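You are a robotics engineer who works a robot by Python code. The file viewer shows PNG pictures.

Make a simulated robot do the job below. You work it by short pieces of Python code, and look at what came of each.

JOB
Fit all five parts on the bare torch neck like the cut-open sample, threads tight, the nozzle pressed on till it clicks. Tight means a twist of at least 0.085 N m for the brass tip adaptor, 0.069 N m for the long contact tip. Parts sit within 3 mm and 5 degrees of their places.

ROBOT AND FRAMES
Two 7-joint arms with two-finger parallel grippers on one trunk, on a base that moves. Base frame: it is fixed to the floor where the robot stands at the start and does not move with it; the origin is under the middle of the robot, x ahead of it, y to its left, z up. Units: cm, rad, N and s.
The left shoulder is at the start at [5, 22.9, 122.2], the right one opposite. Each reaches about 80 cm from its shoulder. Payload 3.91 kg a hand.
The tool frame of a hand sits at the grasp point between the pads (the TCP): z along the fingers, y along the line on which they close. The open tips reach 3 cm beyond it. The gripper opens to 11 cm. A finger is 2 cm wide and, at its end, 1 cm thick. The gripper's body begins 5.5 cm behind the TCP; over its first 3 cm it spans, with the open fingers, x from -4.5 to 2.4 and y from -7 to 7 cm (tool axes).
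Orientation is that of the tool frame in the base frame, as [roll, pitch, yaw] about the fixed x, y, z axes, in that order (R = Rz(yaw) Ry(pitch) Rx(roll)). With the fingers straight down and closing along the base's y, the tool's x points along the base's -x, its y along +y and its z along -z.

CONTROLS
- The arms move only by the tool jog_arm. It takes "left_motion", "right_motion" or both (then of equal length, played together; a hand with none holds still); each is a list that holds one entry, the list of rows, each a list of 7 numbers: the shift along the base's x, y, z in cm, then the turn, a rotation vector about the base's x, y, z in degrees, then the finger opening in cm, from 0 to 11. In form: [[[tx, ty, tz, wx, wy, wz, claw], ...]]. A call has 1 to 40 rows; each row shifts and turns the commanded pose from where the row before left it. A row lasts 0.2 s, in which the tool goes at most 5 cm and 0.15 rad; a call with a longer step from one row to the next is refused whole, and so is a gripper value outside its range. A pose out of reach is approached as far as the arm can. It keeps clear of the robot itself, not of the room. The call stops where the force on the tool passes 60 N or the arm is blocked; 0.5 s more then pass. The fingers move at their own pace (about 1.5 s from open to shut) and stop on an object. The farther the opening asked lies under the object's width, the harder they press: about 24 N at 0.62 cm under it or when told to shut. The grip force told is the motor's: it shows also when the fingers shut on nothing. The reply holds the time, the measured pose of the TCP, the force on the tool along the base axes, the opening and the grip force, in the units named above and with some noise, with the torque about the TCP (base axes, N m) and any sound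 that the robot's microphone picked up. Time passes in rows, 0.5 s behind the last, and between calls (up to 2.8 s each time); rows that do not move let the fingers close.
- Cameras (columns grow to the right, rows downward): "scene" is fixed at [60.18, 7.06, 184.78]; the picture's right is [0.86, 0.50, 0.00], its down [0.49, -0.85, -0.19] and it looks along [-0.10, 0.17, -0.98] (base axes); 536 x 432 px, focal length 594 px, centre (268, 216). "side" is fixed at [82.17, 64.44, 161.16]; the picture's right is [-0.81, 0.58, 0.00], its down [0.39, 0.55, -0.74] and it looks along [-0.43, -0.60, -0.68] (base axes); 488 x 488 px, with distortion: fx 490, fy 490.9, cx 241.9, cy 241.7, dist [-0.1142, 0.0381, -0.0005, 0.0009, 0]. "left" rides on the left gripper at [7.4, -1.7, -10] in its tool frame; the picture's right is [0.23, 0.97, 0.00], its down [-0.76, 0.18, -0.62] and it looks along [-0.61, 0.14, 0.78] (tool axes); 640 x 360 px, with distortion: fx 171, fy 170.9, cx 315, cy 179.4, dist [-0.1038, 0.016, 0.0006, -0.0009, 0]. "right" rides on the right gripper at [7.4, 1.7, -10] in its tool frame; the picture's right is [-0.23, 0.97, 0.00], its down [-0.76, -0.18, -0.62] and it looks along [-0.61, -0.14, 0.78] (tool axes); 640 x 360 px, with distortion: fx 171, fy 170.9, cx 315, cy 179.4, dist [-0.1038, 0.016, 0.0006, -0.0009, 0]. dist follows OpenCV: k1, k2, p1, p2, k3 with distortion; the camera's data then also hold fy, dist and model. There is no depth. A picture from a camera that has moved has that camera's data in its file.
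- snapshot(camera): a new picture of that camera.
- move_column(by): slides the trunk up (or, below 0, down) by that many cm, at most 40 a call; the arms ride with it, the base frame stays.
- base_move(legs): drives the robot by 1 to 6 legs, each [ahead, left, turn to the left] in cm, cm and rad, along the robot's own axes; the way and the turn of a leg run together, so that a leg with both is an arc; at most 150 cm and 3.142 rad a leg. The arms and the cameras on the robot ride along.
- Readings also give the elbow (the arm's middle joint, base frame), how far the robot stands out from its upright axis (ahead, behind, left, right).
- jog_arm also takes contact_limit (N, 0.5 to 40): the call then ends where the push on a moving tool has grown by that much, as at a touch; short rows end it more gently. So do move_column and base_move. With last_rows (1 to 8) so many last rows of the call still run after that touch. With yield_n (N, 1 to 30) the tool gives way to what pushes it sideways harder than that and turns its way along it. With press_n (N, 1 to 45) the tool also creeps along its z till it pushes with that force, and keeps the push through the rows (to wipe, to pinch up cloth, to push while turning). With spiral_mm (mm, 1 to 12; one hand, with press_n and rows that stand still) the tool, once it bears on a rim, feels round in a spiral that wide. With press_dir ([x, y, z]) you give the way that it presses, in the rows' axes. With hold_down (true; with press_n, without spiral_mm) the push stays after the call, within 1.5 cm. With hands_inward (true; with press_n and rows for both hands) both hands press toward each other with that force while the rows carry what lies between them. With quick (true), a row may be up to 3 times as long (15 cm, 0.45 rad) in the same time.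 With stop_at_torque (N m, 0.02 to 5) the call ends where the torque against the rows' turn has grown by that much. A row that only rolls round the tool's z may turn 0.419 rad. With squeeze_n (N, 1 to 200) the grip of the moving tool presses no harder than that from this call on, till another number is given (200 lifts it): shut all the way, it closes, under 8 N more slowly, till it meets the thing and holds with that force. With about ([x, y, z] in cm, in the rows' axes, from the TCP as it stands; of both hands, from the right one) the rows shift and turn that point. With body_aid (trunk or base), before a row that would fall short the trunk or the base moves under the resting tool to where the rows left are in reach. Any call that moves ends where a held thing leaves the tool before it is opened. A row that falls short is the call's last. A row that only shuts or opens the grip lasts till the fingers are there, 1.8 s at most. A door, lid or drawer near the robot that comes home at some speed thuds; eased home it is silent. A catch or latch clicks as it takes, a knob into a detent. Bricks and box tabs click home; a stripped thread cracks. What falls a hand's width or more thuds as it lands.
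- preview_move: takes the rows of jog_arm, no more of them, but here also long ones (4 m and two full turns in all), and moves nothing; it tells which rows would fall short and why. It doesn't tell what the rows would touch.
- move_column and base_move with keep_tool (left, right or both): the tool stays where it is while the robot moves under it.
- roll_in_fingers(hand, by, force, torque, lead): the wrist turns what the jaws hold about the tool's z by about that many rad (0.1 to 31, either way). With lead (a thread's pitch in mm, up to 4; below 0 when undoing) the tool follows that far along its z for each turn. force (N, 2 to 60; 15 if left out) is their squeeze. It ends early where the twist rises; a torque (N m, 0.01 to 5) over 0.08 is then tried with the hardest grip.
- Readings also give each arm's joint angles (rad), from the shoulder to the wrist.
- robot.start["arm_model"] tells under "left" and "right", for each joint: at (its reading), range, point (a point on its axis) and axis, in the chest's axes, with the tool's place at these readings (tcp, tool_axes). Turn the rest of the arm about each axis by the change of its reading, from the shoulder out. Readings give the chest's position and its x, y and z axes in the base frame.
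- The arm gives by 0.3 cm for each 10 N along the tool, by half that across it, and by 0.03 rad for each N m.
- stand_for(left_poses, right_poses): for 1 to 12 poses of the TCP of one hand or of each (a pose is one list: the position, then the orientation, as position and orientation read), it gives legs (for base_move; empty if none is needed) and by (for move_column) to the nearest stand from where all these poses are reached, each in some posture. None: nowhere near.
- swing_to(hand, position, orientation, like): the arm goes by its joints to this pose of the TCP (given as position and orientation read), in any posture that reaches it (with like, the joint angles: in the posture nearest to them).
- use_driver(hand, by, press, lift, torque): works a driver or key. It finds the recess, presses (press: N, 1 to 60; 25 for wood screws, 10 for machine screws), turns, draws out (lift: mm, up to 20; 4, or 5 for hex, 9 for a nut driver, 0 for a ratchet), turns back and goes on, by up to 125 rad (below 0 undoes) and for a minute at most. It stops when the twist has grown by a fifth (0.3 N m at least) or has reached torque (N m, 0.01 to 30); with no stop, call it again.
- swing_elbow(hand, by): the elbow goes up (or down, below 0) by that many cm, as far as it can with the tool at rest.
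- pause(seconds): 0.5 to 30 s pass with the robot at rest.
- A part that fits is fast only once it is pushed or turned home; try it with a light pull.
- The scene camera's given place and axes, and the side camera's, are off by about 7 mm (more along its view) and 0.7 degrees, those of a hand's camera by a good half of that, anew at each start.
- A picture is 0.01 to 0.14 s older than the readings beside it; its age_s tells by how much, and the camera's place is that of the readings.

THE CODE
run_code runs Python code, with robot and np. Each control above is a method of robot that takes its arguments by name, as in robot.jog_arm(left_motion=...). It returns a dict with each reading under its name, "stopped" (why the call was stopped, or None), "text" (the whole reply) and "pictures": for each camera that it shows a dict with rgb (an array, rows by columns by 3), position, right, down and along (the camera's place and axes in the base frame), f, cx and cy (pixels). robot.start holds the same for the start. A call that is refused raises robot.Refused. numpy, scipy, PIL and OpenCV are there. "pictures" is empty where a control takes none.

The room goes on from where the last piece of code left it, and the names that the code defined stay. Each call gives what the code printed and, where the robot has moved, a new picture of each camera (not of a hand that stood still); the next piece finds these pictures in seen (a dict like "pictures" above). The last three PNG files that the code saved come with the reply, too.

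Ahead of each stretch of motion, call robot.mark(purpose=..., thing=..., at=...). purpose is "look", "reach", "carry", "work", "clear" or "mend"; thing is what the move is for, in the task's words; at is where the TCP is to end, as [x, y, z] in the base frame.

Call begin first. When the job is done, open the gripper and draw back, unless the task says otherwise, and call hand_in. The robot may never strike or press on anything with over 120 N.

Request:
begin()

```text
The code runs in /workdir/runs/start0.
t: 0.0
left_position: [41.09, 37.65, 122.01]
left_orientation: [-3.141, 0.002, 3.141]
left_contact_force: [0.5, -0.7, -0.4]
left_ft_torque: [-0.01, -0.05, -0.03]
left_gripper_width: 11.02
left_gripper_force: 0.1
left_joint angles: [-0.346, 2.178, 0.532, 1.696, 2.147, -1.602, 0.401]
left_elbow: [13.05, 48.24, 139.03]
right_position: [28.56, -4.39, 124.02]
right_orientation: [3.14, -0.002, 3.141]
right_contact_force: [0.1, -0.1, 0.7]
right_ft_torque: [0.02, -0.02, 0.02]
right_gripper_width: 11.01
right_gripper_force: 0.0
right_joint angles: [1.798, 0.318, -1.049, 1.995, -1.091, 1.991, -1.3]
right_elbow: [34.28, -31.01, 129.81]
trunk travel left (down, up): [-44.2, 6.1]
robot x, y, heading: [0.1, -0.11, 0.001]
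stands out: [45.6, 29.5, 55.0, 37.4]
chest position: [-0.07, 0.02, 122.19]
chest axes: [[1.0, 0.0, 0.0], [0.0, 1.0, 0.0], [0.0, 0.0, 1.0]]
at 0 s; pictures: scene, right, left, side
```

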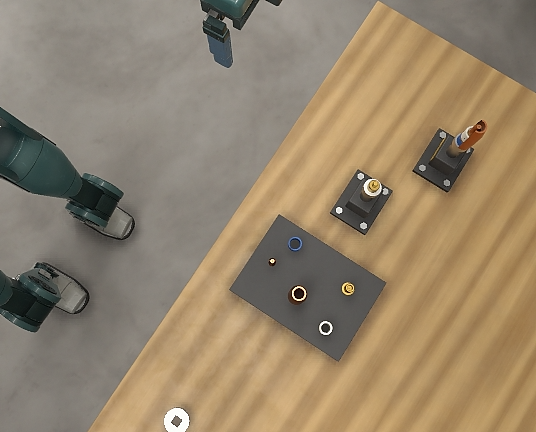

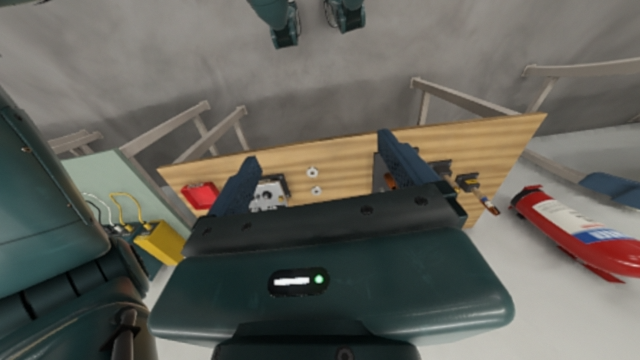

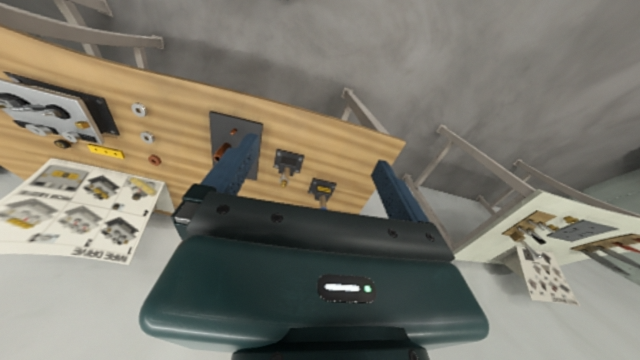

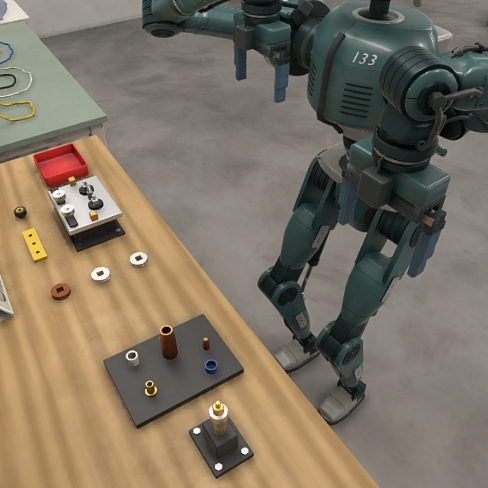

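```python
from PIL import Image
import cv2, json
S=robot.start
print(S.keys())
print({k:v for k,v in S.items() if k not in('pictures','text')})
P=S['pictures']
for c in P: print(c,{k:v for k,v in P[c].items() if k!='rgb'})
def crop(img,box,s,name):
    im=Image.fromarray(img).crop(box)
    im=im.resize((im.width*s,im.height*s),Image.LANCZOS); im.save(name)
crop(P['scene']['rgb'],(320,100,520,250),6,'a.png')
crop(P['scene']['rgb'],(220,205,400,370),6,'b.png')
crop(P['side']['rgb'],(90,300,270,488),6,'c.png')
```

```text
dict_keys(['stopped', 'text', 't', 'left_position', 'left_orientation', 'left_contact_force', 'left_ft_torque', 'left_gripper_width', 'left_gripper_force', 'left_joint angles', 'left_elbow', 'right_position', 'right_orientation', 'right_contact_force', 'right_ft_torque', 'right_gripper_width', 'right_gripper_force', 'right_joint angles', 'right_elbow', 'trunk travel left (down, up)', 'robot x, y, heading', 'stands out', 'chest position', 'chest axes', 'pictures', 'arm_model'])
{'stopped': None, 't': 0.0, 'left_position': [41.09, 37.65, 122.01], 'left_orientation': [-3.141, 0.002, 3.141], 'left_contact_force': [0.5, -0.7, -0.4], 'left_ft_torque': [-0.01, -0.05, -0.03], 'left_gripper_width': 11.02, 'left_gripper_force': 0.1, 'left_joint angles': [-0.346, 2.178, 0.532, 1.696, 2.147, -1.602, 0.401], 'left_elbow': [13.05, 48.24, 139.03], 'right_position': [28.56, -4.39, 124.02], 'right_orientation': [3.14, -0.002, 3.141], 'right_contact_force': [0.1, -0.1, 0.7], 'right_ft_torque': [0.02, -0.02, 0.02], 'right_gripper_width': 11.01, 'right_gripper_force': 0.0, 'right_joint angles': [1.798, 0.318, -1.049, 1.995, -1.091, 1.991, -1.3], 'right_elbow': [34.28, -31.01, 129.81], 'trunk travel left (down, up)': [-44.2, 6.1], 'robot x, y, heading': [0.1, -0.11, 0.001], 'stands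 out': [45.6, 29.5, 55.0, 37.4], 'chest position': [-0.07, 0.02, 122.19], 'chest axes': [[1.0, 0.0, 0.0], [0.0, 1.0, 0.0], [0.0, 0.0, 1.0]], 'arm_model': {'left': {'at': [-0.3461, 2.17782, 0.53215, 1.69681, 2.1471, -1.60204, 0.40195], 'range': [[-1.15192, 2.96706], [-0.40143, 2.56563], [-2.56563, 2.56563], [0.03491, 2.51327], [-2.86234, 2.86234], [-2.00713, 2.00713], [-3.00197, 3.00197]], 'point': [[5.0, 16.46, 0.0], [5.0, 22.9, 0.0], [6.8, 30.54, 4.99], [12.9, 47.78, 16.83], [22.36, 45.59, 18.22], [41.13, 37.63, 18.87], [41.13, 37.63, 13.37]], 'axis': [[0.0, -1.0, 0.0], [0.9407, 0.0, -0.3392], [-0.1935, -0.8214, -0.5366], [0.2372, 0.4915, -0.8379], [-0.9201, 0.3903, -0.0315], [-0.3905, -0.9206, -0.0003], [-0.0004, -0.0002, 1.0]], 'slides': [False, False, False, False, False, False, False], 'tcp': [41.14, 37.63, -0.13], 'tool_axes': [[-1.0, -0.0008, -0.0004], [-0.0008, 1.0, 0.0002], [0.0004, 0.0002, -1.0]]}, 'right': {'at': [1.79839, 0.318, -1.04894, 1.99526, -1.09048, 1.99229, -1.29992], 'range': [[-1.15192, 2.96706], [-0.40143, 2.56563], [-2.56563, 2.56563], [0.03491, 2.51327], [-2.86234, 2.86234], [-2.00713, 2.00713], [-3.00197, 3.00197]], 'point': [[5.0, -16.46, 0.0], [5.0, -22.9, 0.0], [13.61, -25.81, 1.99], [33.99, -30.95, 7.74], [33.47, -22.4, 12.52], [28.51, -4.46, 20.88], [28.51, -4.46, 15.38]], 'axis': [[0.0, -1.0, 0.0], [0.2257, 0.0, -0.9742], [0.9253, -0.3127, 0.2144], [-0.3475, -0.4735, 0.8094], [-0.2429, 0.8791, 0.41], [-0.9638, -0.2668, 0.001], [-0.0012, 0.0007, -1.0]], 'slides': [False, False, False, False, False, False, False], 'tcp': [28.49, -4.45, 1.88], 'tool_axes': [[-1.0, 0.0009, 0.0012], [0.0009, 1.0, 0.0007], [-0.0012, 0.0007, -1.0]]}}}
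scene {'position': array([ 60.18,   7.06, 184.78]), 'right': array([0.8639, 0.5037, 0.    ]), 'down': array([ 0.4944, -0.8479, -0.1913]), 'along': array([-0.0964,  0.1653, -0.9815]), 'f': 593.5, 'cx': 268.0, 'cy': 216.0, 'age_s': 0.047}
right {'position': array([ 21.25,  -2.53, 134.04]), 'right': array([2.266e-01, 9.739e-01, 1.000e-04]), 'down': array([ 0.7619, -0.1773,  0.6229]), 'along': array([ 0.6068, -0.1411, -0.7822]), 'f': 171.0, 'cx': 315.0, 'cy': 179.4, 'fy': 170.9, 'dist': array([-0.1038,  0.016 ,  0.0006, -0.0009,  0.    ]), 'model': 'radial', 'age_s': 0.018}
left {'position': array([ 33.85,  35.93, 132.02]), 'right': array([-2.297e-01,  9.733e-01, -1.000e-04]), 'down': array([0.761 , 0.1798, 0.6233]), 'along': array([ 0.6067,  0.1431, -0.7819]), 'f': 171.0, 'cx': 315.0, 'cy': 179.4, 'fy': 170.9, 'dist': array([-0.1038,  0.016 ,  0.0006, -0.0009,  0.    ]), 'model': 'radial', 'age_s': 0.015}
side {'position': array([ 82.17,  64.44, 161.16]), 'right': array([-0.8129,  0.5824,  0.    ]), 'down': array([ 0.3937,  0.5495, -0.7369]), 'along': array([-0.4292, -0.599 , -0.676 ]), 'f': 490.0, 'cx': 241.9, 'cy': 241.7, 'fy': 490.9, 'dist': array([-0.1142,  0.0381, -0.0005,  0.0009,  0.    ]), 'model': 'radial', 'age_s': 0.02}
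at 0 s; pictures: a.png, b.png, c.png
```

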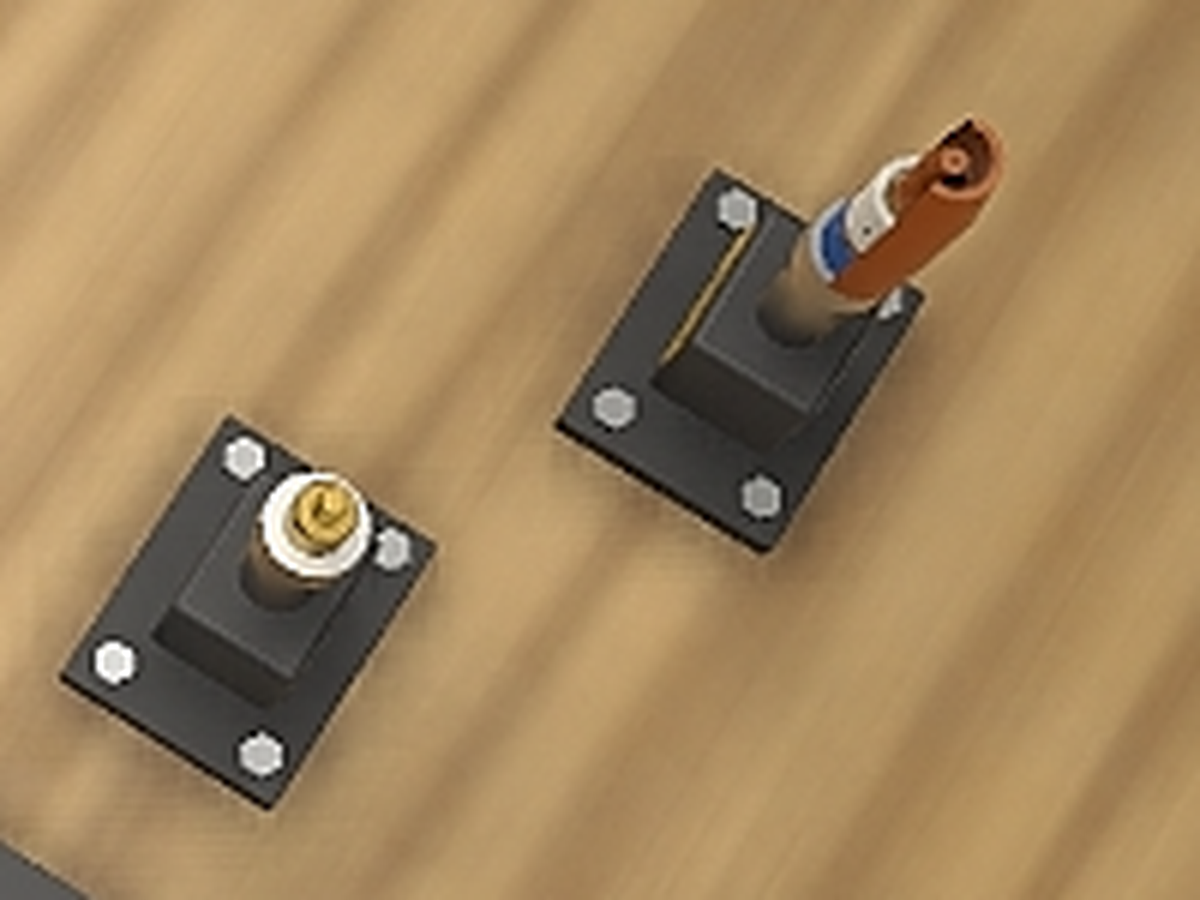

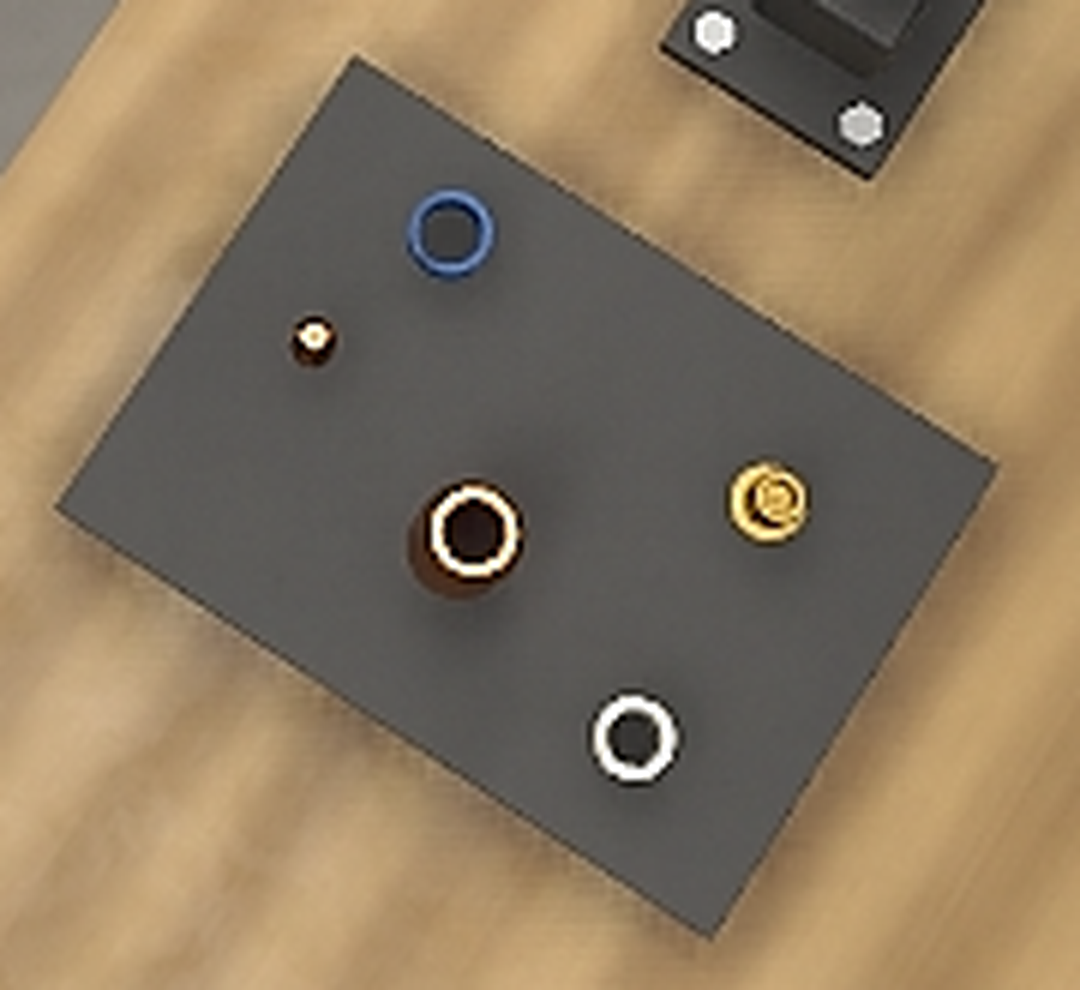

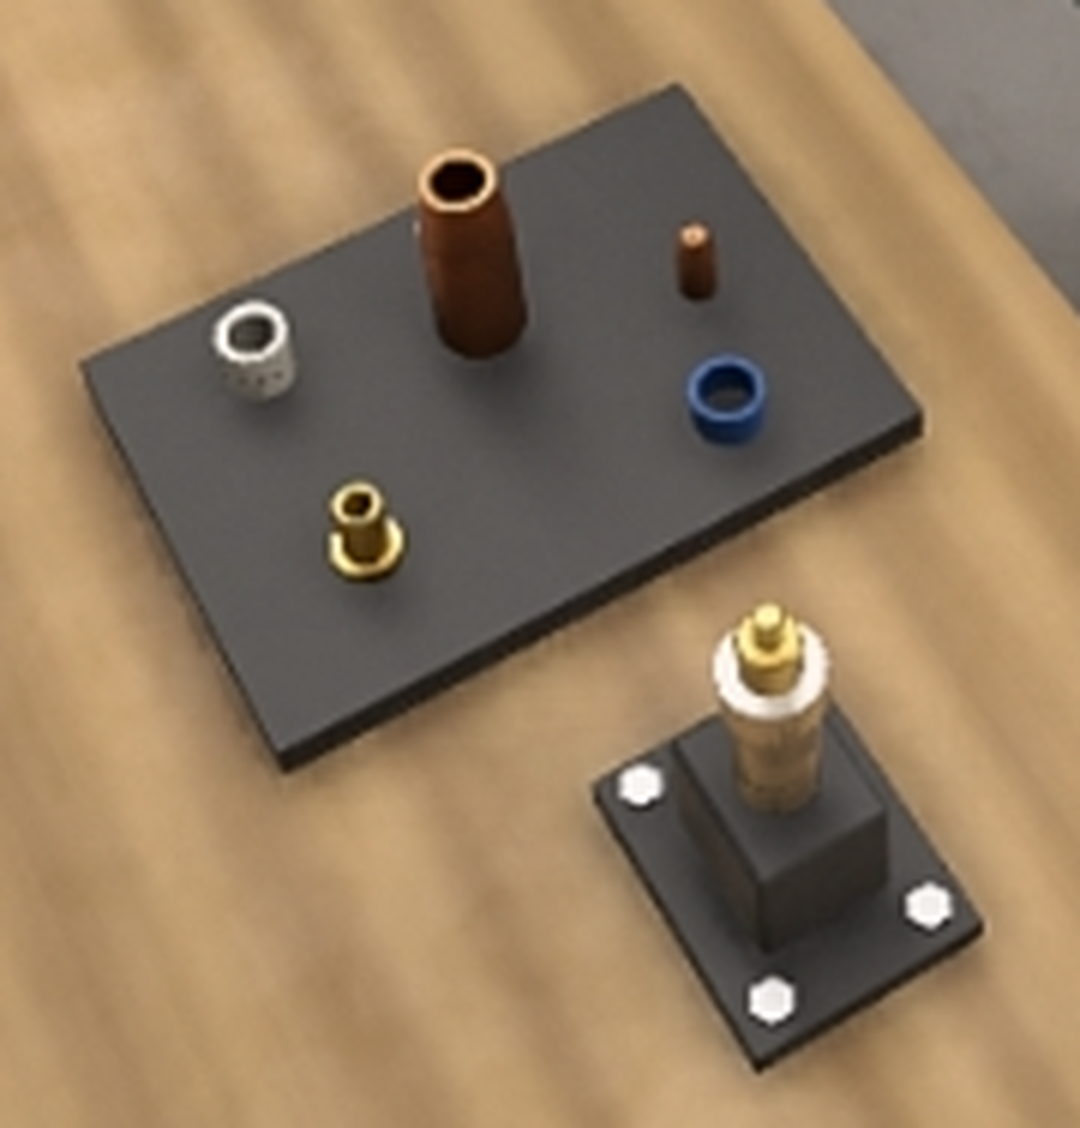

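```python
def snap(cam,n=1):
    acc=None
    for i in range(n):
        r=robot.snapshot(camera=cam); p=r['pictures'][cam]
        acc=p['rgb'].astype(float) if acc is None else acc+p['rgb']
    p=dict(p); p['f64']=acc/n; p['rgb']=np.clip(acc/n+.5,0,255).astype(np.uint8); p['r']={k:v for k,v in r.items() if k!='pictures'}
    return p
import time
t0=time.time()
A={c:snap(c,8) for c in ['scene','side','left','right']}
print(time.time()-t0, A['scene']['r']['t'],A['right']['r']['t'])
print(A['right']['r']['text'])
def crop(img,box,s,name,gam=1.0):
    a=img
    if gam!=1: a=(255*(a/255.)**gam).astype(np.uint8)
    im=Image.fromarray(a).crop(box)
    im=im.resize((im.width*s,im.height*s),Image.BICUBIC); im.save(name)
crop(A['scene']['rgb'],(435,110,500,170),16,'a.png',0.8)
crop(A['right']['rgb'],(420,150,520,230),12,'b.png',0.8)
crop(A['left']['rgb'],(200,100,350,220),8,'c.png',0.8)
```

```text
Traceback (most recent call last):
  File "code2", line 12, in <module>
    print(time.time()-t0, A['scene']['r']['t'],A['right']['r']['t'])
                          ~~~~~~~~~~~~~~~^^^^^
KeyError: 't'
at 0 s; pictures: none, as the robot has not moved
```

```python
print(A['right']['r'])
def crop(img,box,s,name,gam=1.0):
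    a=img
    if gam!=1: a=(255*(a/255.)**gam).astype(np.uint8)
    im=Image.fromarray(a).crop(box)
    im=im.resize((im.width*s,im.height*s),Image.BICUBIC); im.save(name)
crop(A['scene']['rgb'],(435,110,500,170),16,'a.png',0.8)
crop(A['right']['rgb'],(420,150,520,230),12,'b.png',0.8)
crop(A['left']['rgb'],(200,100,350,220),8,'c.png',0.8)
```

```text
{'stopped': None, 'text': 'taken', 'taken': ''}
at 0 s; pictures: a.png, b.png, c.png
```

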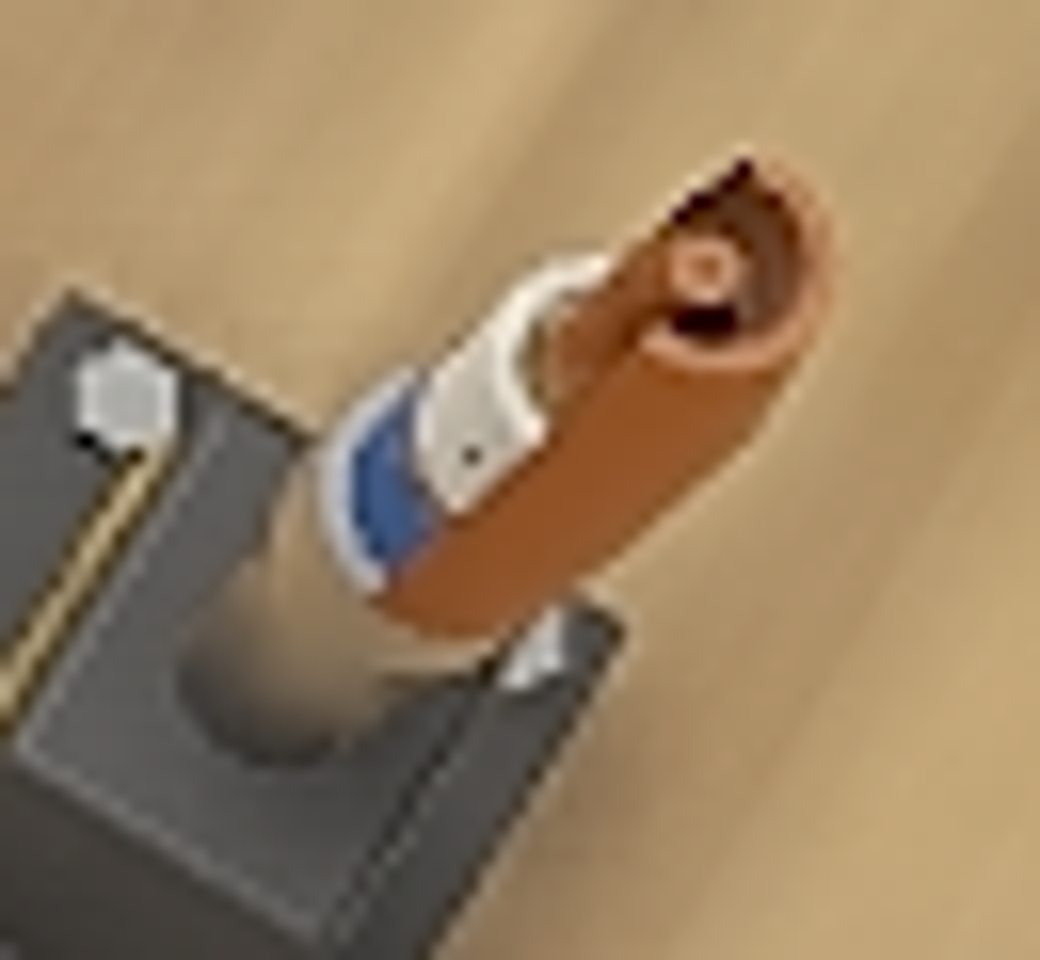

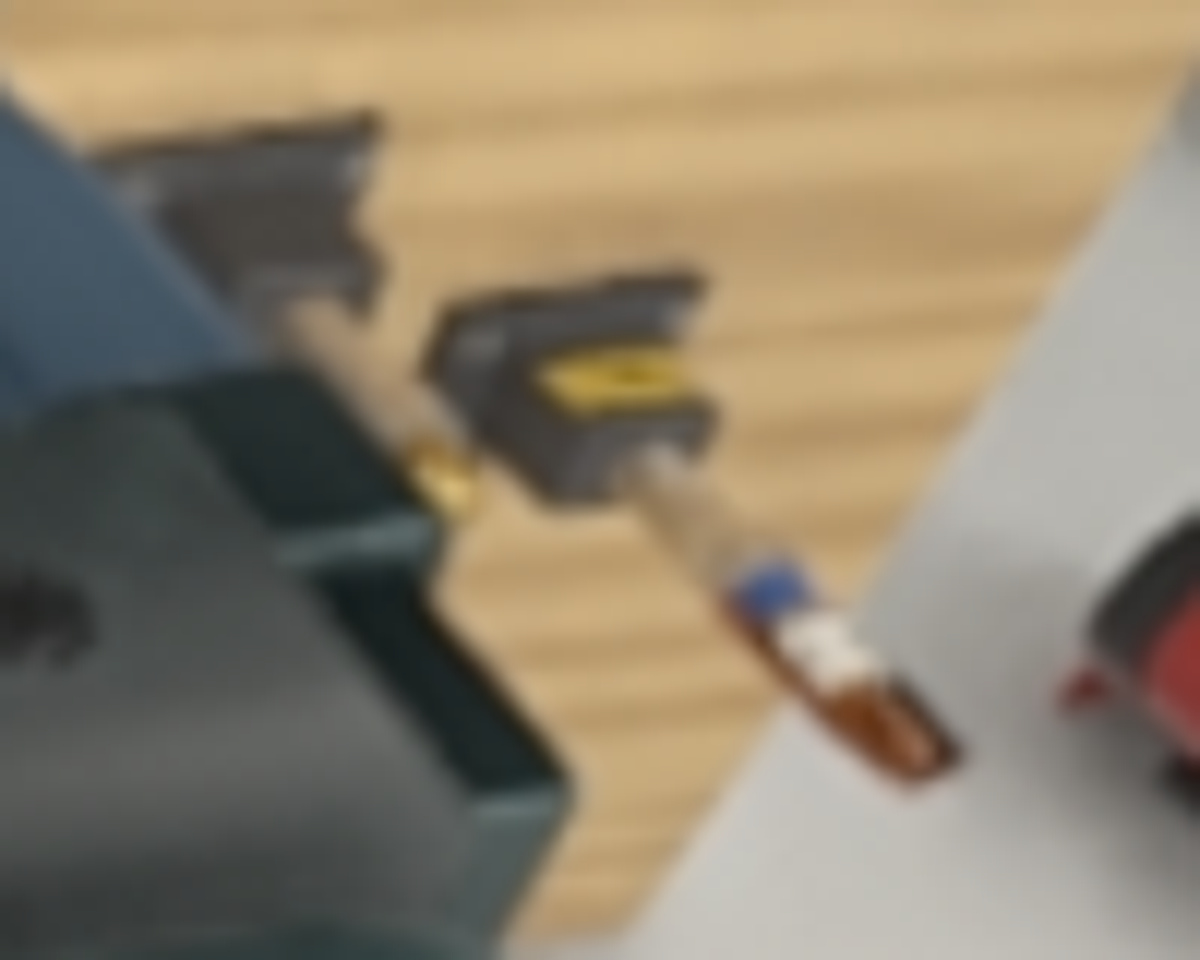

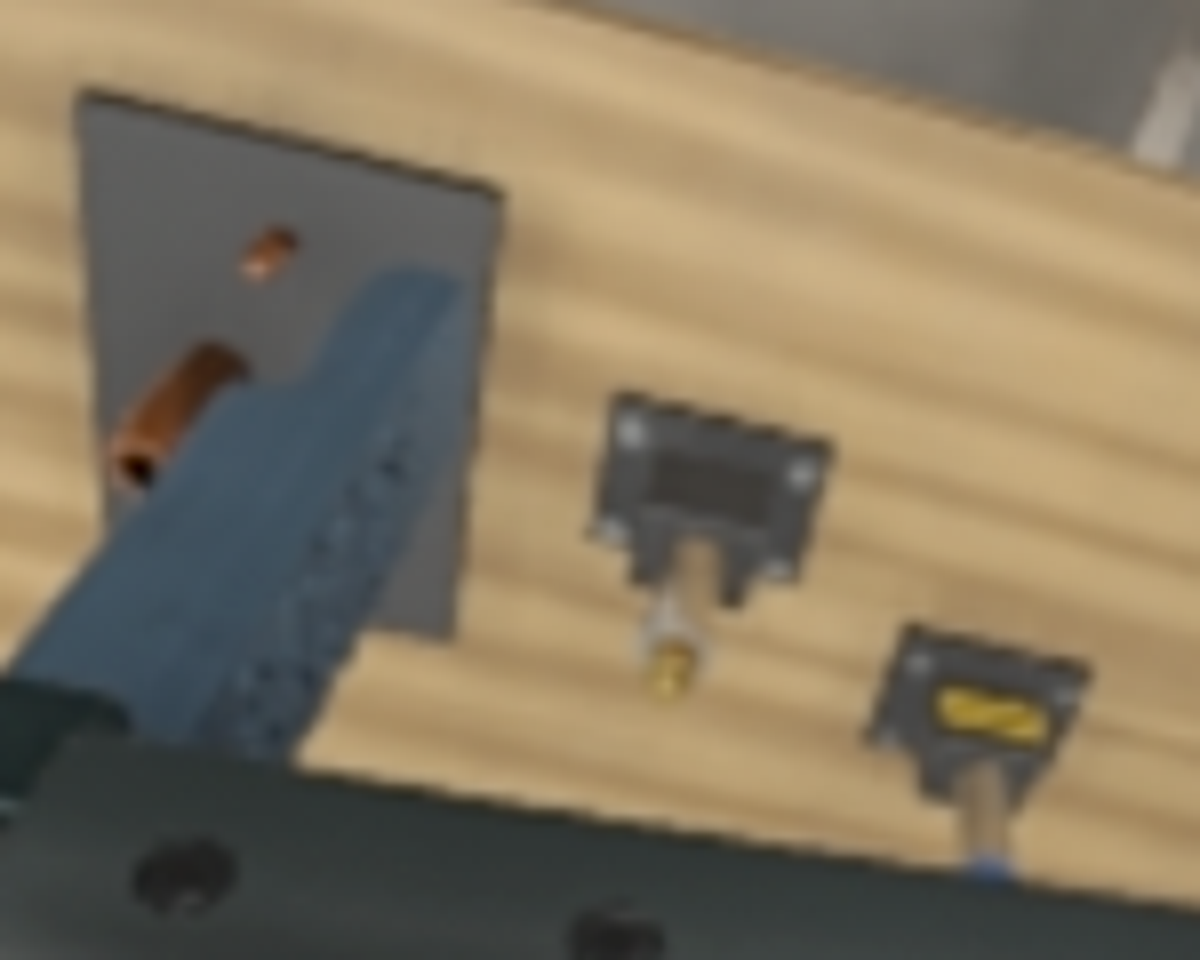

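```python
from scipy.spatial.transform import Rotation as Rot
from scipy.optimize import least_squares
np.set_printoptions(precision=3,suppress=True,linewidth=150)
def camR(p):
    R=np.array([p['right'],p['down'],p['along']],float); U,_,V=np.linalg.svd(R); return U@V
def proj(p,X,corr=None):
    X=np.atleast_2d(np.array(X,float)); R=camR(p)
    Y=(X-np.array(p['position']))@R.T
    if corr is not None: Y=Rot.from_rotvec(corr[3:6]).apply(Y-corr[:3])
    x=Y[:,0]/Y[:,2]; y=Y[:,1]/Y[:,2]
    if 'dist' in p:
        k1,k2,p1,p2,k3=p['dist']; r2=x*x+y*y; g=1+k1*r2+k2*r2**2+k3*r2**3
        x,y=x*g+2*p1*x*y+p2*(r2+2*x*x), y*g+p1*(r2+2*y*y)+2*p2*x*y
    return np.c_[p['f']*x+p['cx'],p.get('fy',p['f'])*y+p['cy']]
def ray(p,uv,corr=None):
    x=(uv[0]-p['cx'])/p['f']; y=(uv[1]-p['cy'])/p.get('fy',p['f'])
    if 'dist' in p:
        k1,k2,p1,p2,k3=p['dist']; xd,yd=x,y
        for i in range(60):
            r2=x*x+y*y; g=1+k1*r2+k2*r2**2+k3*r2**3
            x,y=(xd-2*p1*x*y-p2*(r2+2*x*x))/g,(yd-p1*(r2+2*y*y)-2*p2*x*y)/g
    d=np.array([x,y,1.]); o=np.zeros(3)
    if corr is not None: d=Rot.from_rotvec(corr[3:6]).inv().apply(d); o=corr[:3]
    R=camR(p); d=R.T@d
    return np.array(p['position'])+R.T@o, d/np.linalg.norm(d)
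def onz(p,uv,z,corr=None):
    o,d=ray(p,uv,corr); return o+d*(z-o[2])/d[2]
def tri(rays):
    M=np.zeros((3,3)); b=np.zeros(3)
    for o,d in rays:
        Q=np.eye(3)-np.outer(d,d); M+=Q; b+=Q@o
    X=np.linalg.solve(M,b); return X,[np.linalg.norm(np.cross(X-o,d)) for o,d in rays]
def cv(o,s,d): return {k:(o[0]+v[0]/s,o[1]+v[1]/s) for k,v in d.items()}
obs={'scene':{**cv((220,205),6,dict(M1=(355,57),M2=(998,465),M3=(712,936),M4=(56,503),blue=(451,232),tip=(314,335),noz=(474,531),ada=(776,497),white=(635,738))),
 **cv((320,100),6,dict(stud=(328,503),B1=(244,456),B2=(391,547),B3=(261,753),B4=(114,661),S1=(737,207),S4=(614,407),S3=(761,496),stip=(955,160)))},
 'side':cv((90,300),6,dict(M1=(921,408),M2=(283,752),M3=(80,363),M4=(677,84),blue=(727,388),tip=(694,234),noz=(458,180),ada=(357,501),white=(251,331),stud=(768,617),B1=(928,903),B2=(771,998),B3=(640,783))),
 'left':cv((200,100),8,dict(M1=(500,197),M4=(80,100),M2=(452,640),tip=(255,268),noz=(137,465),B4=(630,432),B1=(802,473),B3=(610,530),B2=(776,570),S4=(918,662),S1=(1066,695))),
 'right':cv((420,150),12,dict(stip=(925,755)))}
X0={}
for k in obs['scene']:
    cs=[c for c in obs if k in obs[c]]
    if len(cs)>1:
        X0[k],e=tri([ray(A[c],obs[c][k]) for c in cs]); print(k,X0[k],cs,np.round(e,2))
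```

```text
M1 [53.124 25.225 86.332] ['scene', 'side', 'left'] [1.18 0.56 0.78]
M2 [73.832 24.195 86.286] ['scene', 'side', 'left'] [0.83 0.46 0.56]
M3 [72.981  8.668 85.162] ['scene', 'side'] [0.49 0.49]
M4 [52.432 10.419 86.067] ['scene', 'side', 'left'] [1.4  0.44 1.06]
blue [57.434 21.581 86.474] ['scene', 'side'] [0.65 0.65]
tip [56.194 17.631 88.933] ['scene', 'side', 'left'] [1.19 0.47 0.83]
noz [62.299 14.877 93.143] ['scene', 'side', 'left'] [1.01 0.4  0.73]
ada [68.628 19.558 87.967] ['scene', 'side'] [0.59 0.59]
white [68.442 12.106 87.245] ['scene', 'side'] [0.51 0.51]
stud [63.694 33.908 97.518] ['scene', 'side'] [0.68 0.68]
B1 [61.764 37.72  86.668] ['scene', 'side', 'left'] [1.07 0.74 0.45]
B2 [66.555 37.492 86.737] ['scene', 'side', 'left'] [1.   0.7  0.43]
B3 [66.191 30.561 86.597] ['scene', 'side', 'left'] [1.01 0.63 0.52]
B4 [60.706 30.772 87.987] ['scene', 'left'] [0.67 0.67]
S1 [69.291 50.525 88.5  ] ['scene', 'left'] [0.11 0.11]
S4 [69.077 43.885 88.214] ['scene', 'left'] [0.32 0.32]
stip [ 72.279  47.052 102.803] ['scene', 'right'] [0.68 0.68]
at 0 s; pictures: none, as the robot has not moved
```

```python
def tile(items,name,s,gam=0.8):
    ims=[]
    for img,box in items:
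        a=(255*(img/255.)**gam).astype(np.uint8)
        im=Image.fromarray(a).crop(box); ims.append(im.resize((im.width*s,im.height*s),Image.BICUBIC))
    W=sum(i.width for i in ims); H=max(i.height for i in ims); o=Image.new('RGB',(W,H)); x=0
    for i in ims: o.paste(i,(x,0)); x+=i.width
    o.save(name)
tile([(A['scene']['rgb'],(195,0,255,80)),(A['side']['rgb'],(225,30,305,110))],'a.png',10)
crop(A['side']['rgb'],(325,150,455,290),8,'b.png',0.8)
o=Image.new('RGB',(1400,1100))
for i,c in enumerate(['left','right']):
    o.paste(Image.fromarray((255*(A[c]['rgb']/255.)**.7).astype(np.uint8)).crop((180,120,460,230)).resize((1400,550),Image.BICUBIC),(0,550*i))
o.save('c.png')
```

```text
at 0 s; pictures: a.png, b.png, c.png
```

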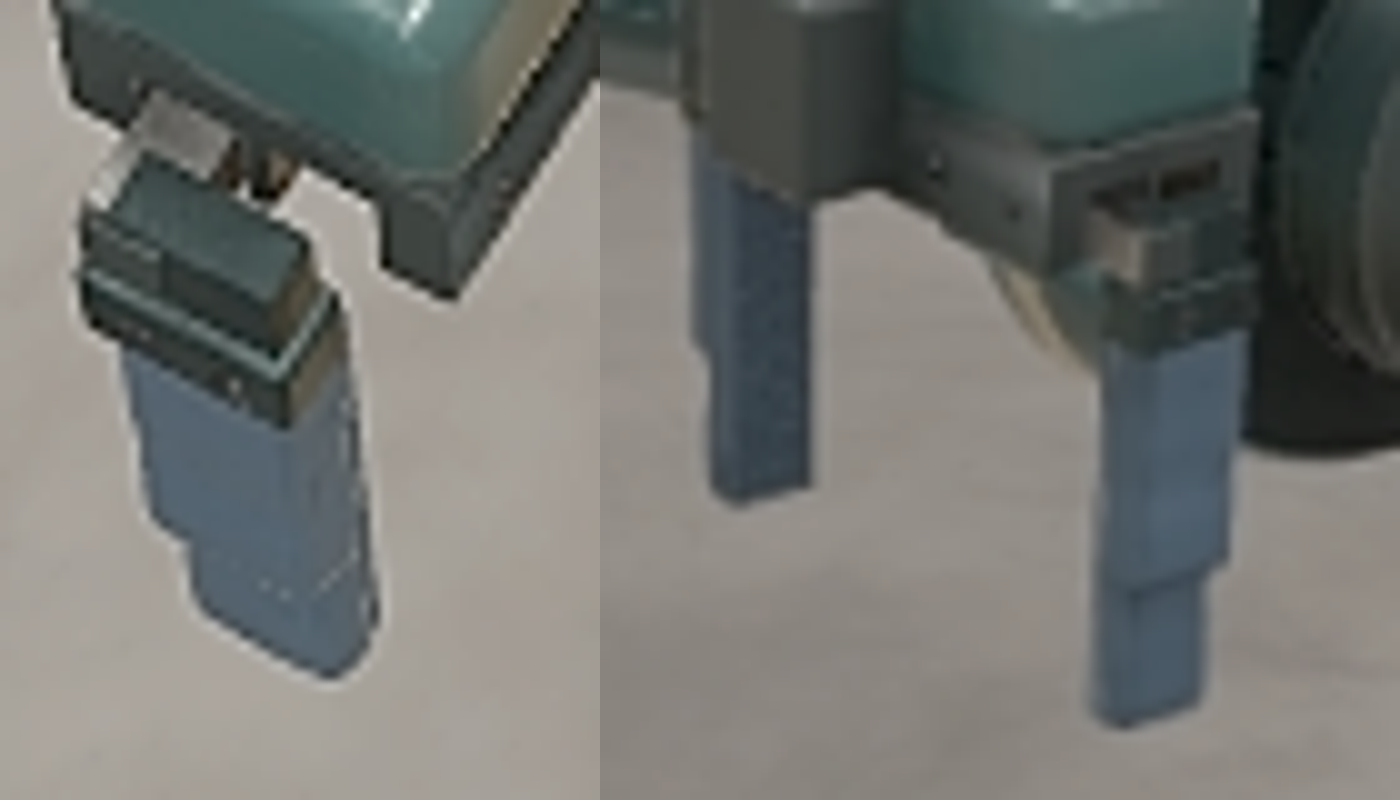

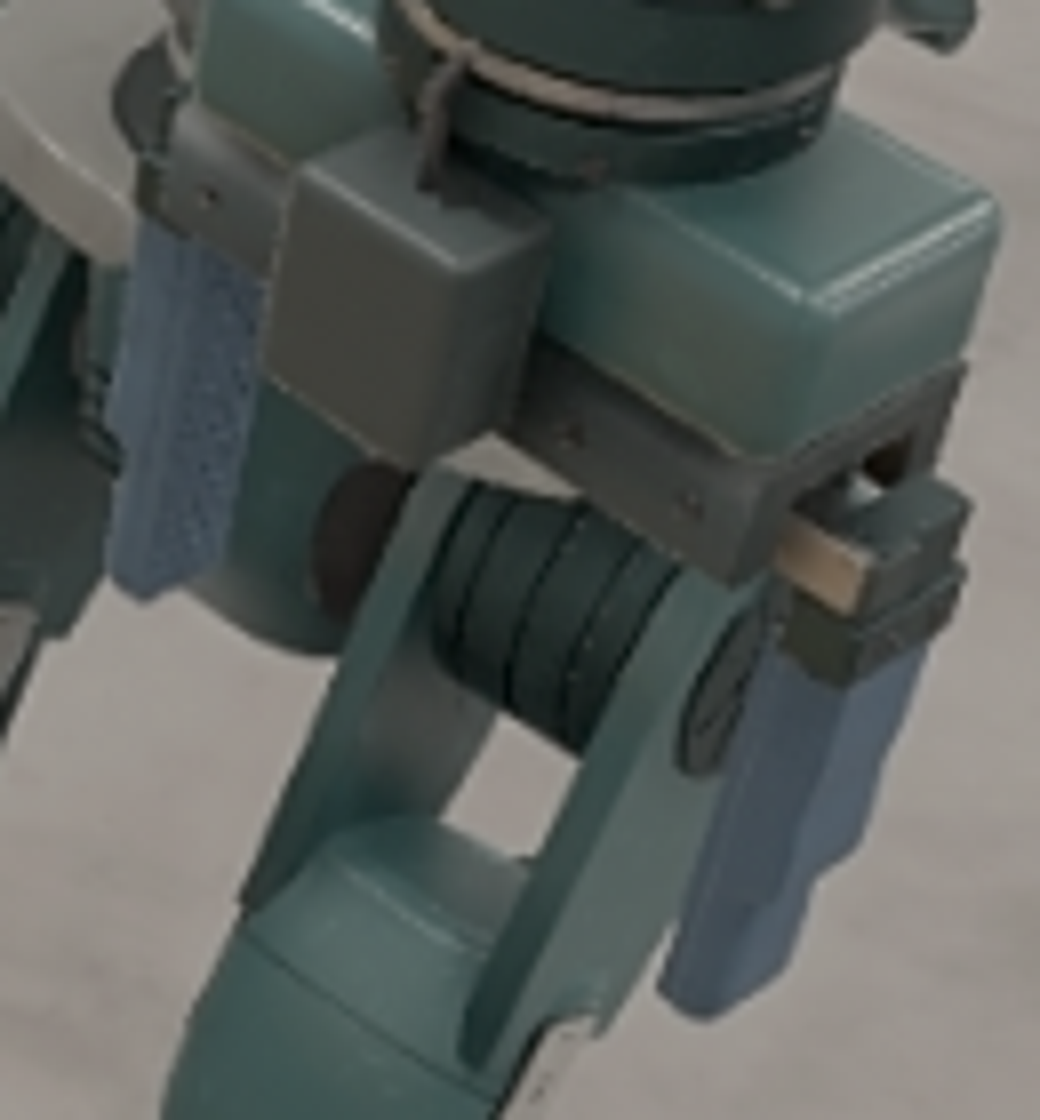

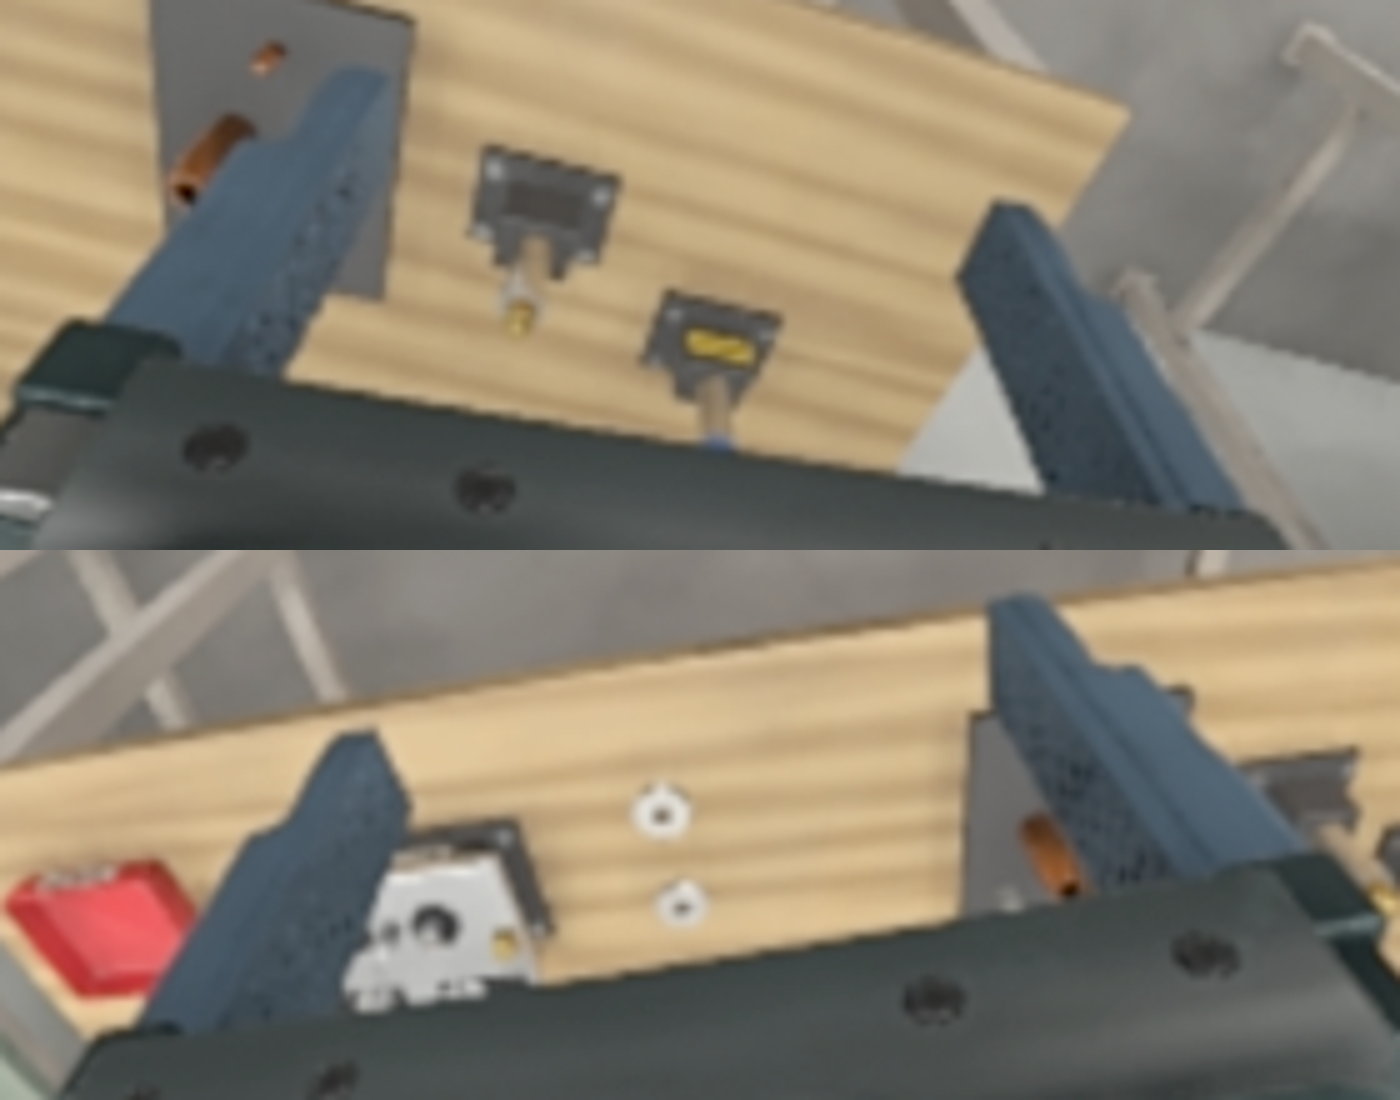

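```python
for i in range(3):
    p=snap('left'); print(p['position'],p['along'])
def TR(r,h): return np.array(r[h+'_position']),Rot.from_euler('xyz',r[h+'_orientation']).as_matrix()
def tw(r,h,x): p,R=TR(r,h); return p+np.array(x,float)@R.T
OB=[]  # (camname, pic, key or fixed point, uv, sigma)
for c in obs:
    for k,uv in obs[c].items(): OB.append((c,A[c],k,uv,0.4 if c in('scene','side') else 0.6))
def addf(c,pic,r,h,o,s,lst,sig=0.8):
    for x,uv in lst: OB.append((c,pic,tw(r,h,x),(o[0]+uv[0]/s,o[1]+uv[1]/s),sig))
addf('side',A['side'],S,'right',(165,30),10,[((-1,-5.5,3),(738,507)),((1,-5.5,3),(812,487)),((-1,-6.5,3),(711,490)),((-1,6.5,3),(1120,731)),((1,6.5,3),(1203,705)),((-1,5.5,3),(1091,712))])
addf('side',A['side'],S,'left',(325,150),8,[((-1,-5.5,3),(143,604)),((-1,-6.5,3),(106,577)),((-1,6.5,3),(705,1025)),((1,6.5,3),(785,970)),((-1,5.5,3),(658,990))])
addf('scene',A['scene'],S,'left',(195,0),10,[((-1,-6.5,3),(340,683)),((1,-6.5,3),(195,603)),((-1,-5.5,3),(380,625))])
addf('left',A['left'],S,'left',(180,120),5,[((1,-5.5,3),(388,73)),((1,5.5,3),(996,201)),((-1,5.5,3),(957,275))],1)
addf('right',A['right'],S,'right',(180,10),5,[((1,-5.5,3),(374,729)),((-1,-5.5,3),(411,805)),((1,5.5,3),(989,600)),((-1,5.5,3),(992,705))],1)
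OB.append(('left',A['left'],'TC',(180+1131/5,120+113/5),0.8)); OB.append(('scene',A['scene'],'TC',(379,2),1.0)); OB.append(('right',A['right'],'TC',(547,114),1.5))
OB.append(('right',A['right'],'noz',(180+1070/5,10+888/5),0.8));OB.append(('right',A['right'],'M4',(180+970/5,10+716/5),0.8))
OB.append(('right',A['right'],'W1',(180+662/5,10+815/5),0.8));OB.append(('side',A['side'],'W1',(139.5,259),0.8));OB.append(('left',A['left'],'W1',(138.5,110),1))
OB.append(('right',A['right'],'W2',(180+683/5,10+907/5),0.8));OB.append(('side',A['side'],'W2',(100.5,274),0.8));OB.append(('left',A['left'],'W2',(147,138),1));OB.append(('scene',A['scene'],'W2',(176.7,421),0.8))
CN=['scene','side','left','right']
def BA(OB,verbose=True,extra=None):
    keys=sorted({o[2] for o in OB if isinstance(o[2],str)})
    keys=[k for k in keys if sum(1 for o in OB if isinstance(o[2],str) and o[2]==k)>1]
    x0=np.r_[np.zeros(24),np.concatenate([tri([ray(o[1],o[3]) for o in OB if isinstance(o[2],str) and o[2]==k])[0] for k in keys])]
    use=[o for o in OB if not isinstance(o[2],str) or o[2] in keys]
    def un(x): return {c:x[6*i:6*i+6] for i,c in enumerate(CN)},{k:x[24+3*i:27+3*i] for i,k in enumerate(keys)}
    def f(x):
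        C,X=un(x); r=[]
        for c,p,k,uv,s in use: r+=list((proj(p,X[k] if isinstance(k,str) else k,C[c])[0]-uv)/s)
        for c in CN:
            m=1 if c in('scene','side') else .55
            r+=list(C[c]/(m*np.array([.5,.5,.9,.009,.009,.009])))
        for g in (['M1','M2','M3','M4'],['B1','B2','B3','B4','S1','S4']):
            z=np.array([X[k][2] for k in g if k in X]); r+=list((z-z.mean())/.02)
        if extra: r+=list(extra(C,X))
        return np.array(r)
    s=least_squares(f,x0,loss='soft_l1'); C,X=un(s.x)
    sd=np.sqrt(np.diag(np.linalg.inv(s.jac.T@s.jac))); Cs,Xs=un(sd)
    if verbose:
        for c in CN: print(c,C[c][:3],np.degrees(C[c][3:]))
        for k in keys: print(k,X[k],Xs[k])
        for c,p,k,uv,sg in use:
            e=proj(p,X[k] if isinstance(k,str) else k,C[c])[0]-uv
            if np.linalg.norm(e)>1.5*sg: print('res',c,k,e)
    return C,X
C,X=BA(OB)
```

```text
[ 33.85  35.93 132.02] [ 0.607  0.143 -0.782]
[ 33.85  35.93 132.02] [ 0.607  0.143 -0.782]
[ 33.85  35.93 132.02] [ 0.607  0.143 -0.782]
scene [ 0.303 -0.17   0.966] [ 0.51  -0.523 -0.437]
side [ 0.098 -0.037 -0.604] [-0.262 -0.002 -0.05 ]
left [-0.312 -0.196 -0.627] [-0.18   0.241 -0.321]
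right [-0.241  0.152 -0.252] [-0.014 -0.191  0.176]
B1 [62.177 37.444 86.148] [0.175 0.124 0.262]
B2 [67.    37.174 86.149] [0.19  0.126 0.262]
B3 [66.58  30.164 86.148] [0.181 0.134 0.261]
B4 [61.762 30.439 86.148] [0.171 0.134 0.262]
M1 [53.367 24.83  86.03 ] [0.142 0.132 0.258]
M2 [74.228 23.687 86.03 ] [0.207 0.166 0.258]
M3 [73.455  8.732 86.031] [0.19  0.216 0.259]
M4 [52.5   10.01  86.028] [0.154 0.171 0.258]
S1 [70.964 50.995 86.149] [0.241 0.171 0.262]
S4 [70.587 43.957 86.148] [0.226 0.15  0.262]
TC [49.612 68.58  84.558] [0.249 0.532 0.744]
W1 [ 55.632 -11.545  85.939] [0.197 0.302 0.35 ]
W2 [ 63.26  -10.655  87.069] [1.171 1.664 1.589]
ada [69.179 19.54  88.739] [0.174 0.161 0.261]
blue [58.151 21.648 87.433] [0.145 0.142 0.274]
noz [62.5   14.448 93.06 ] [0.137 0.156 0.221]
stip [ 73.212  47.454 102.369] [0.243 0.25  0.483]
stud [64.304 33.795 98.018] [0.15  0.103 0.186]
tip [56.37  17.213 88.733] [0.134 0.15  0.259]
white [68.97  12.19  88.171] [0.17  0.191 0.278]
res left M4 [-0.946 -0.756]
res left [ 42.099  43.148 119.009] [-1.024  1.229]
res right [ 29.551  -9.886 121.009] [0.473 1.713]
res right W2 [ 2.744 -1.113]
res side W2 [ 8.281 -2.217]
res left W2 [ 0.327 -1.814]
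res scene W2 [45.241 18.58 ]
at 0 s; pictures: none, as the robot has not moved
```

```python
OB=[(o[0],o[1],'W1',o[3],o[4]) if (o[0]=='scene' and isinstance(o[2],str) and o[2]=='W2') else o for o in OB]
C,X=BA(OB)
def ori(psi): return [np.pi,0,np.radians(psi)-np.pi]
poses=[[58.15,21.65,89.3]+ori(30),[69.2,19.5,89.8]+ori(30),[69,12.2,89.5]+ori(30),[56.4,17.2,89.5]+ori(30),[64.3,33.8,98]+ori(30),[64.3,33.8,113]+ori(30)]
print(robot.stand_for(left_poses=poses))
from PIL import ImageDraw
def circ(c,r,z,n=60):
    t=np.linspace(0,2*np.pi,n); return np.c_[c[0]+r*np.cos(t),c[1]+r*np.sin(t),np.full(n,z)]
def over(p,corr,box,s,curves,name=None,gam=0.7):
    a=(255*(p['rgb']/255.)**gam).astype(np.uint8)
    im=Image.fromarray(a).crop(box); im=im.resize((im.width*s,im.height*s),Image.BICUBIC); d=ImageDraw.Draw(im)
    for cu in curves:
        uv=(proj(p,cu,corr)-box[:2])*s; d.line([tuple(q) for q in uv],fill=(0,255,0),width=1)
    if name: im.save(name)
    return im
zm=X['M1'][2]
cur=[circ(X['blue'],1.2,zm+1.4),circ(X['blue'],.9,zm+1.4),circ(X['blue'],1.2,zm),
circ(X['white'],1.15,zm+2.1),circ(X['white'],.78,zm+2.1),circ(X['white'],1.15,zm),
circ(X['ada'],.7,zm+2.7),circ(X['ada'],1.1,zm+.35),circ(X['ada'],1.1,zm),
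circ(X['tip'],.35,zm+2.7),circ(X['tip'],.6,zm),circ(X['noz'],1.15,zm+7),circ(X['noz'],1.5,zm),
circ(X['stud'],.35,X['stud'][2]),circ(X['stud'],.82,X['stud'][2]-1),circ(X['stud'],1.4,X['stud'][2]-2.4)]
over(A['side'],C['side'],(115,315,235,435),10,cur,'a.png');over(A['scene'],C['scene'],(255,170,395,345),7,cur,'b.png')
crop(A['side']['rgb'],(195,390,245,440),20,'c.png',1.3)
```

```text
scene [ 0.121 -0.137  1.303] [ 0.427 -0.648 -0.496]
side [ 0.144  0.066 -0.46 ] [-0.338  0.002  0.016]
left [-0.306 -0.198 -0.639] [-0.16   0.223 -0.269]
right [-0.241  0.144 -0.308] [ 0.072 -0.165  0.217]
B1 [62.117 37.472 86.28 ] [0.167 0.12  0.248]
B2 [66.922 37.205 86.281] [0.181 0.121 0.248]
B3 [66.501 30.217 86.28 ] [0.173 0.127 0.247]
B4 [61.707 30.489 86.28 ] [0.165 0.128 0.248]
M1 [53.337 24.902 86.166] [0.138 0.125 0.245]
M2 [74.122 23.766 86.164] [0.199 0.156 0.245]
M3 [73.338  8.864 86.165] [0.183 0.198 0.245]
M4 [52.455 10.135 86.163] [0.15  0.163 0.245]
S1 [70.903 50.972 86.28 ] [0.228 0.167 0.248]
S4 [70.517 43.955 86.28 ] [0.214 0.146 0.248]
TC [49.635 68.675 84.454] [0.241 0.532 0.742]
W1 [ 55.611 -11.703  85.875] [0.175 0.284 0.363]
W2 [ 64.681 -12.056  86.054] [0.207 0.317 0.35 ]
ada [69.085 19.622 88.83 ] [0.167 0.149 0.249]
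blue [58.103 21.732 87.58 ] [0.14  0.133 0.259]
noz [62.43  14.541 93.158] [0.132 0.143 0.209]
stip [ 73.12   47.39  102.463] [0.229 0.251 0.479]
stud [64.232 33.82  98.06 ] [0.144 0.098 0.18 ]
tip [56.327 17.312 88.883] [0.13  0.139 0.246]
white [68.871 12.3   88.272] [0.163 0.175 0.262]
res left M4 [-0.77  -0.834]
res scene [ 42.093  32.148 119.015] [ 0.202 -1.222]
res left [ 42.099  43.148 119.009] [-1.172  1.233]
res right [ 29.551  -9.886 121.009] [0.725 1.53 ]
{'stopped': None, 'text': 'legs: [[22.5, 0.0, 0.0]]\nby: 0.0', 'legs': [[22.5, 0.0, 0.0]], 'by': 0.0, 'pictures': {}}
at 0 s; pictures: scene, side, a.png, b.png, c.png
```

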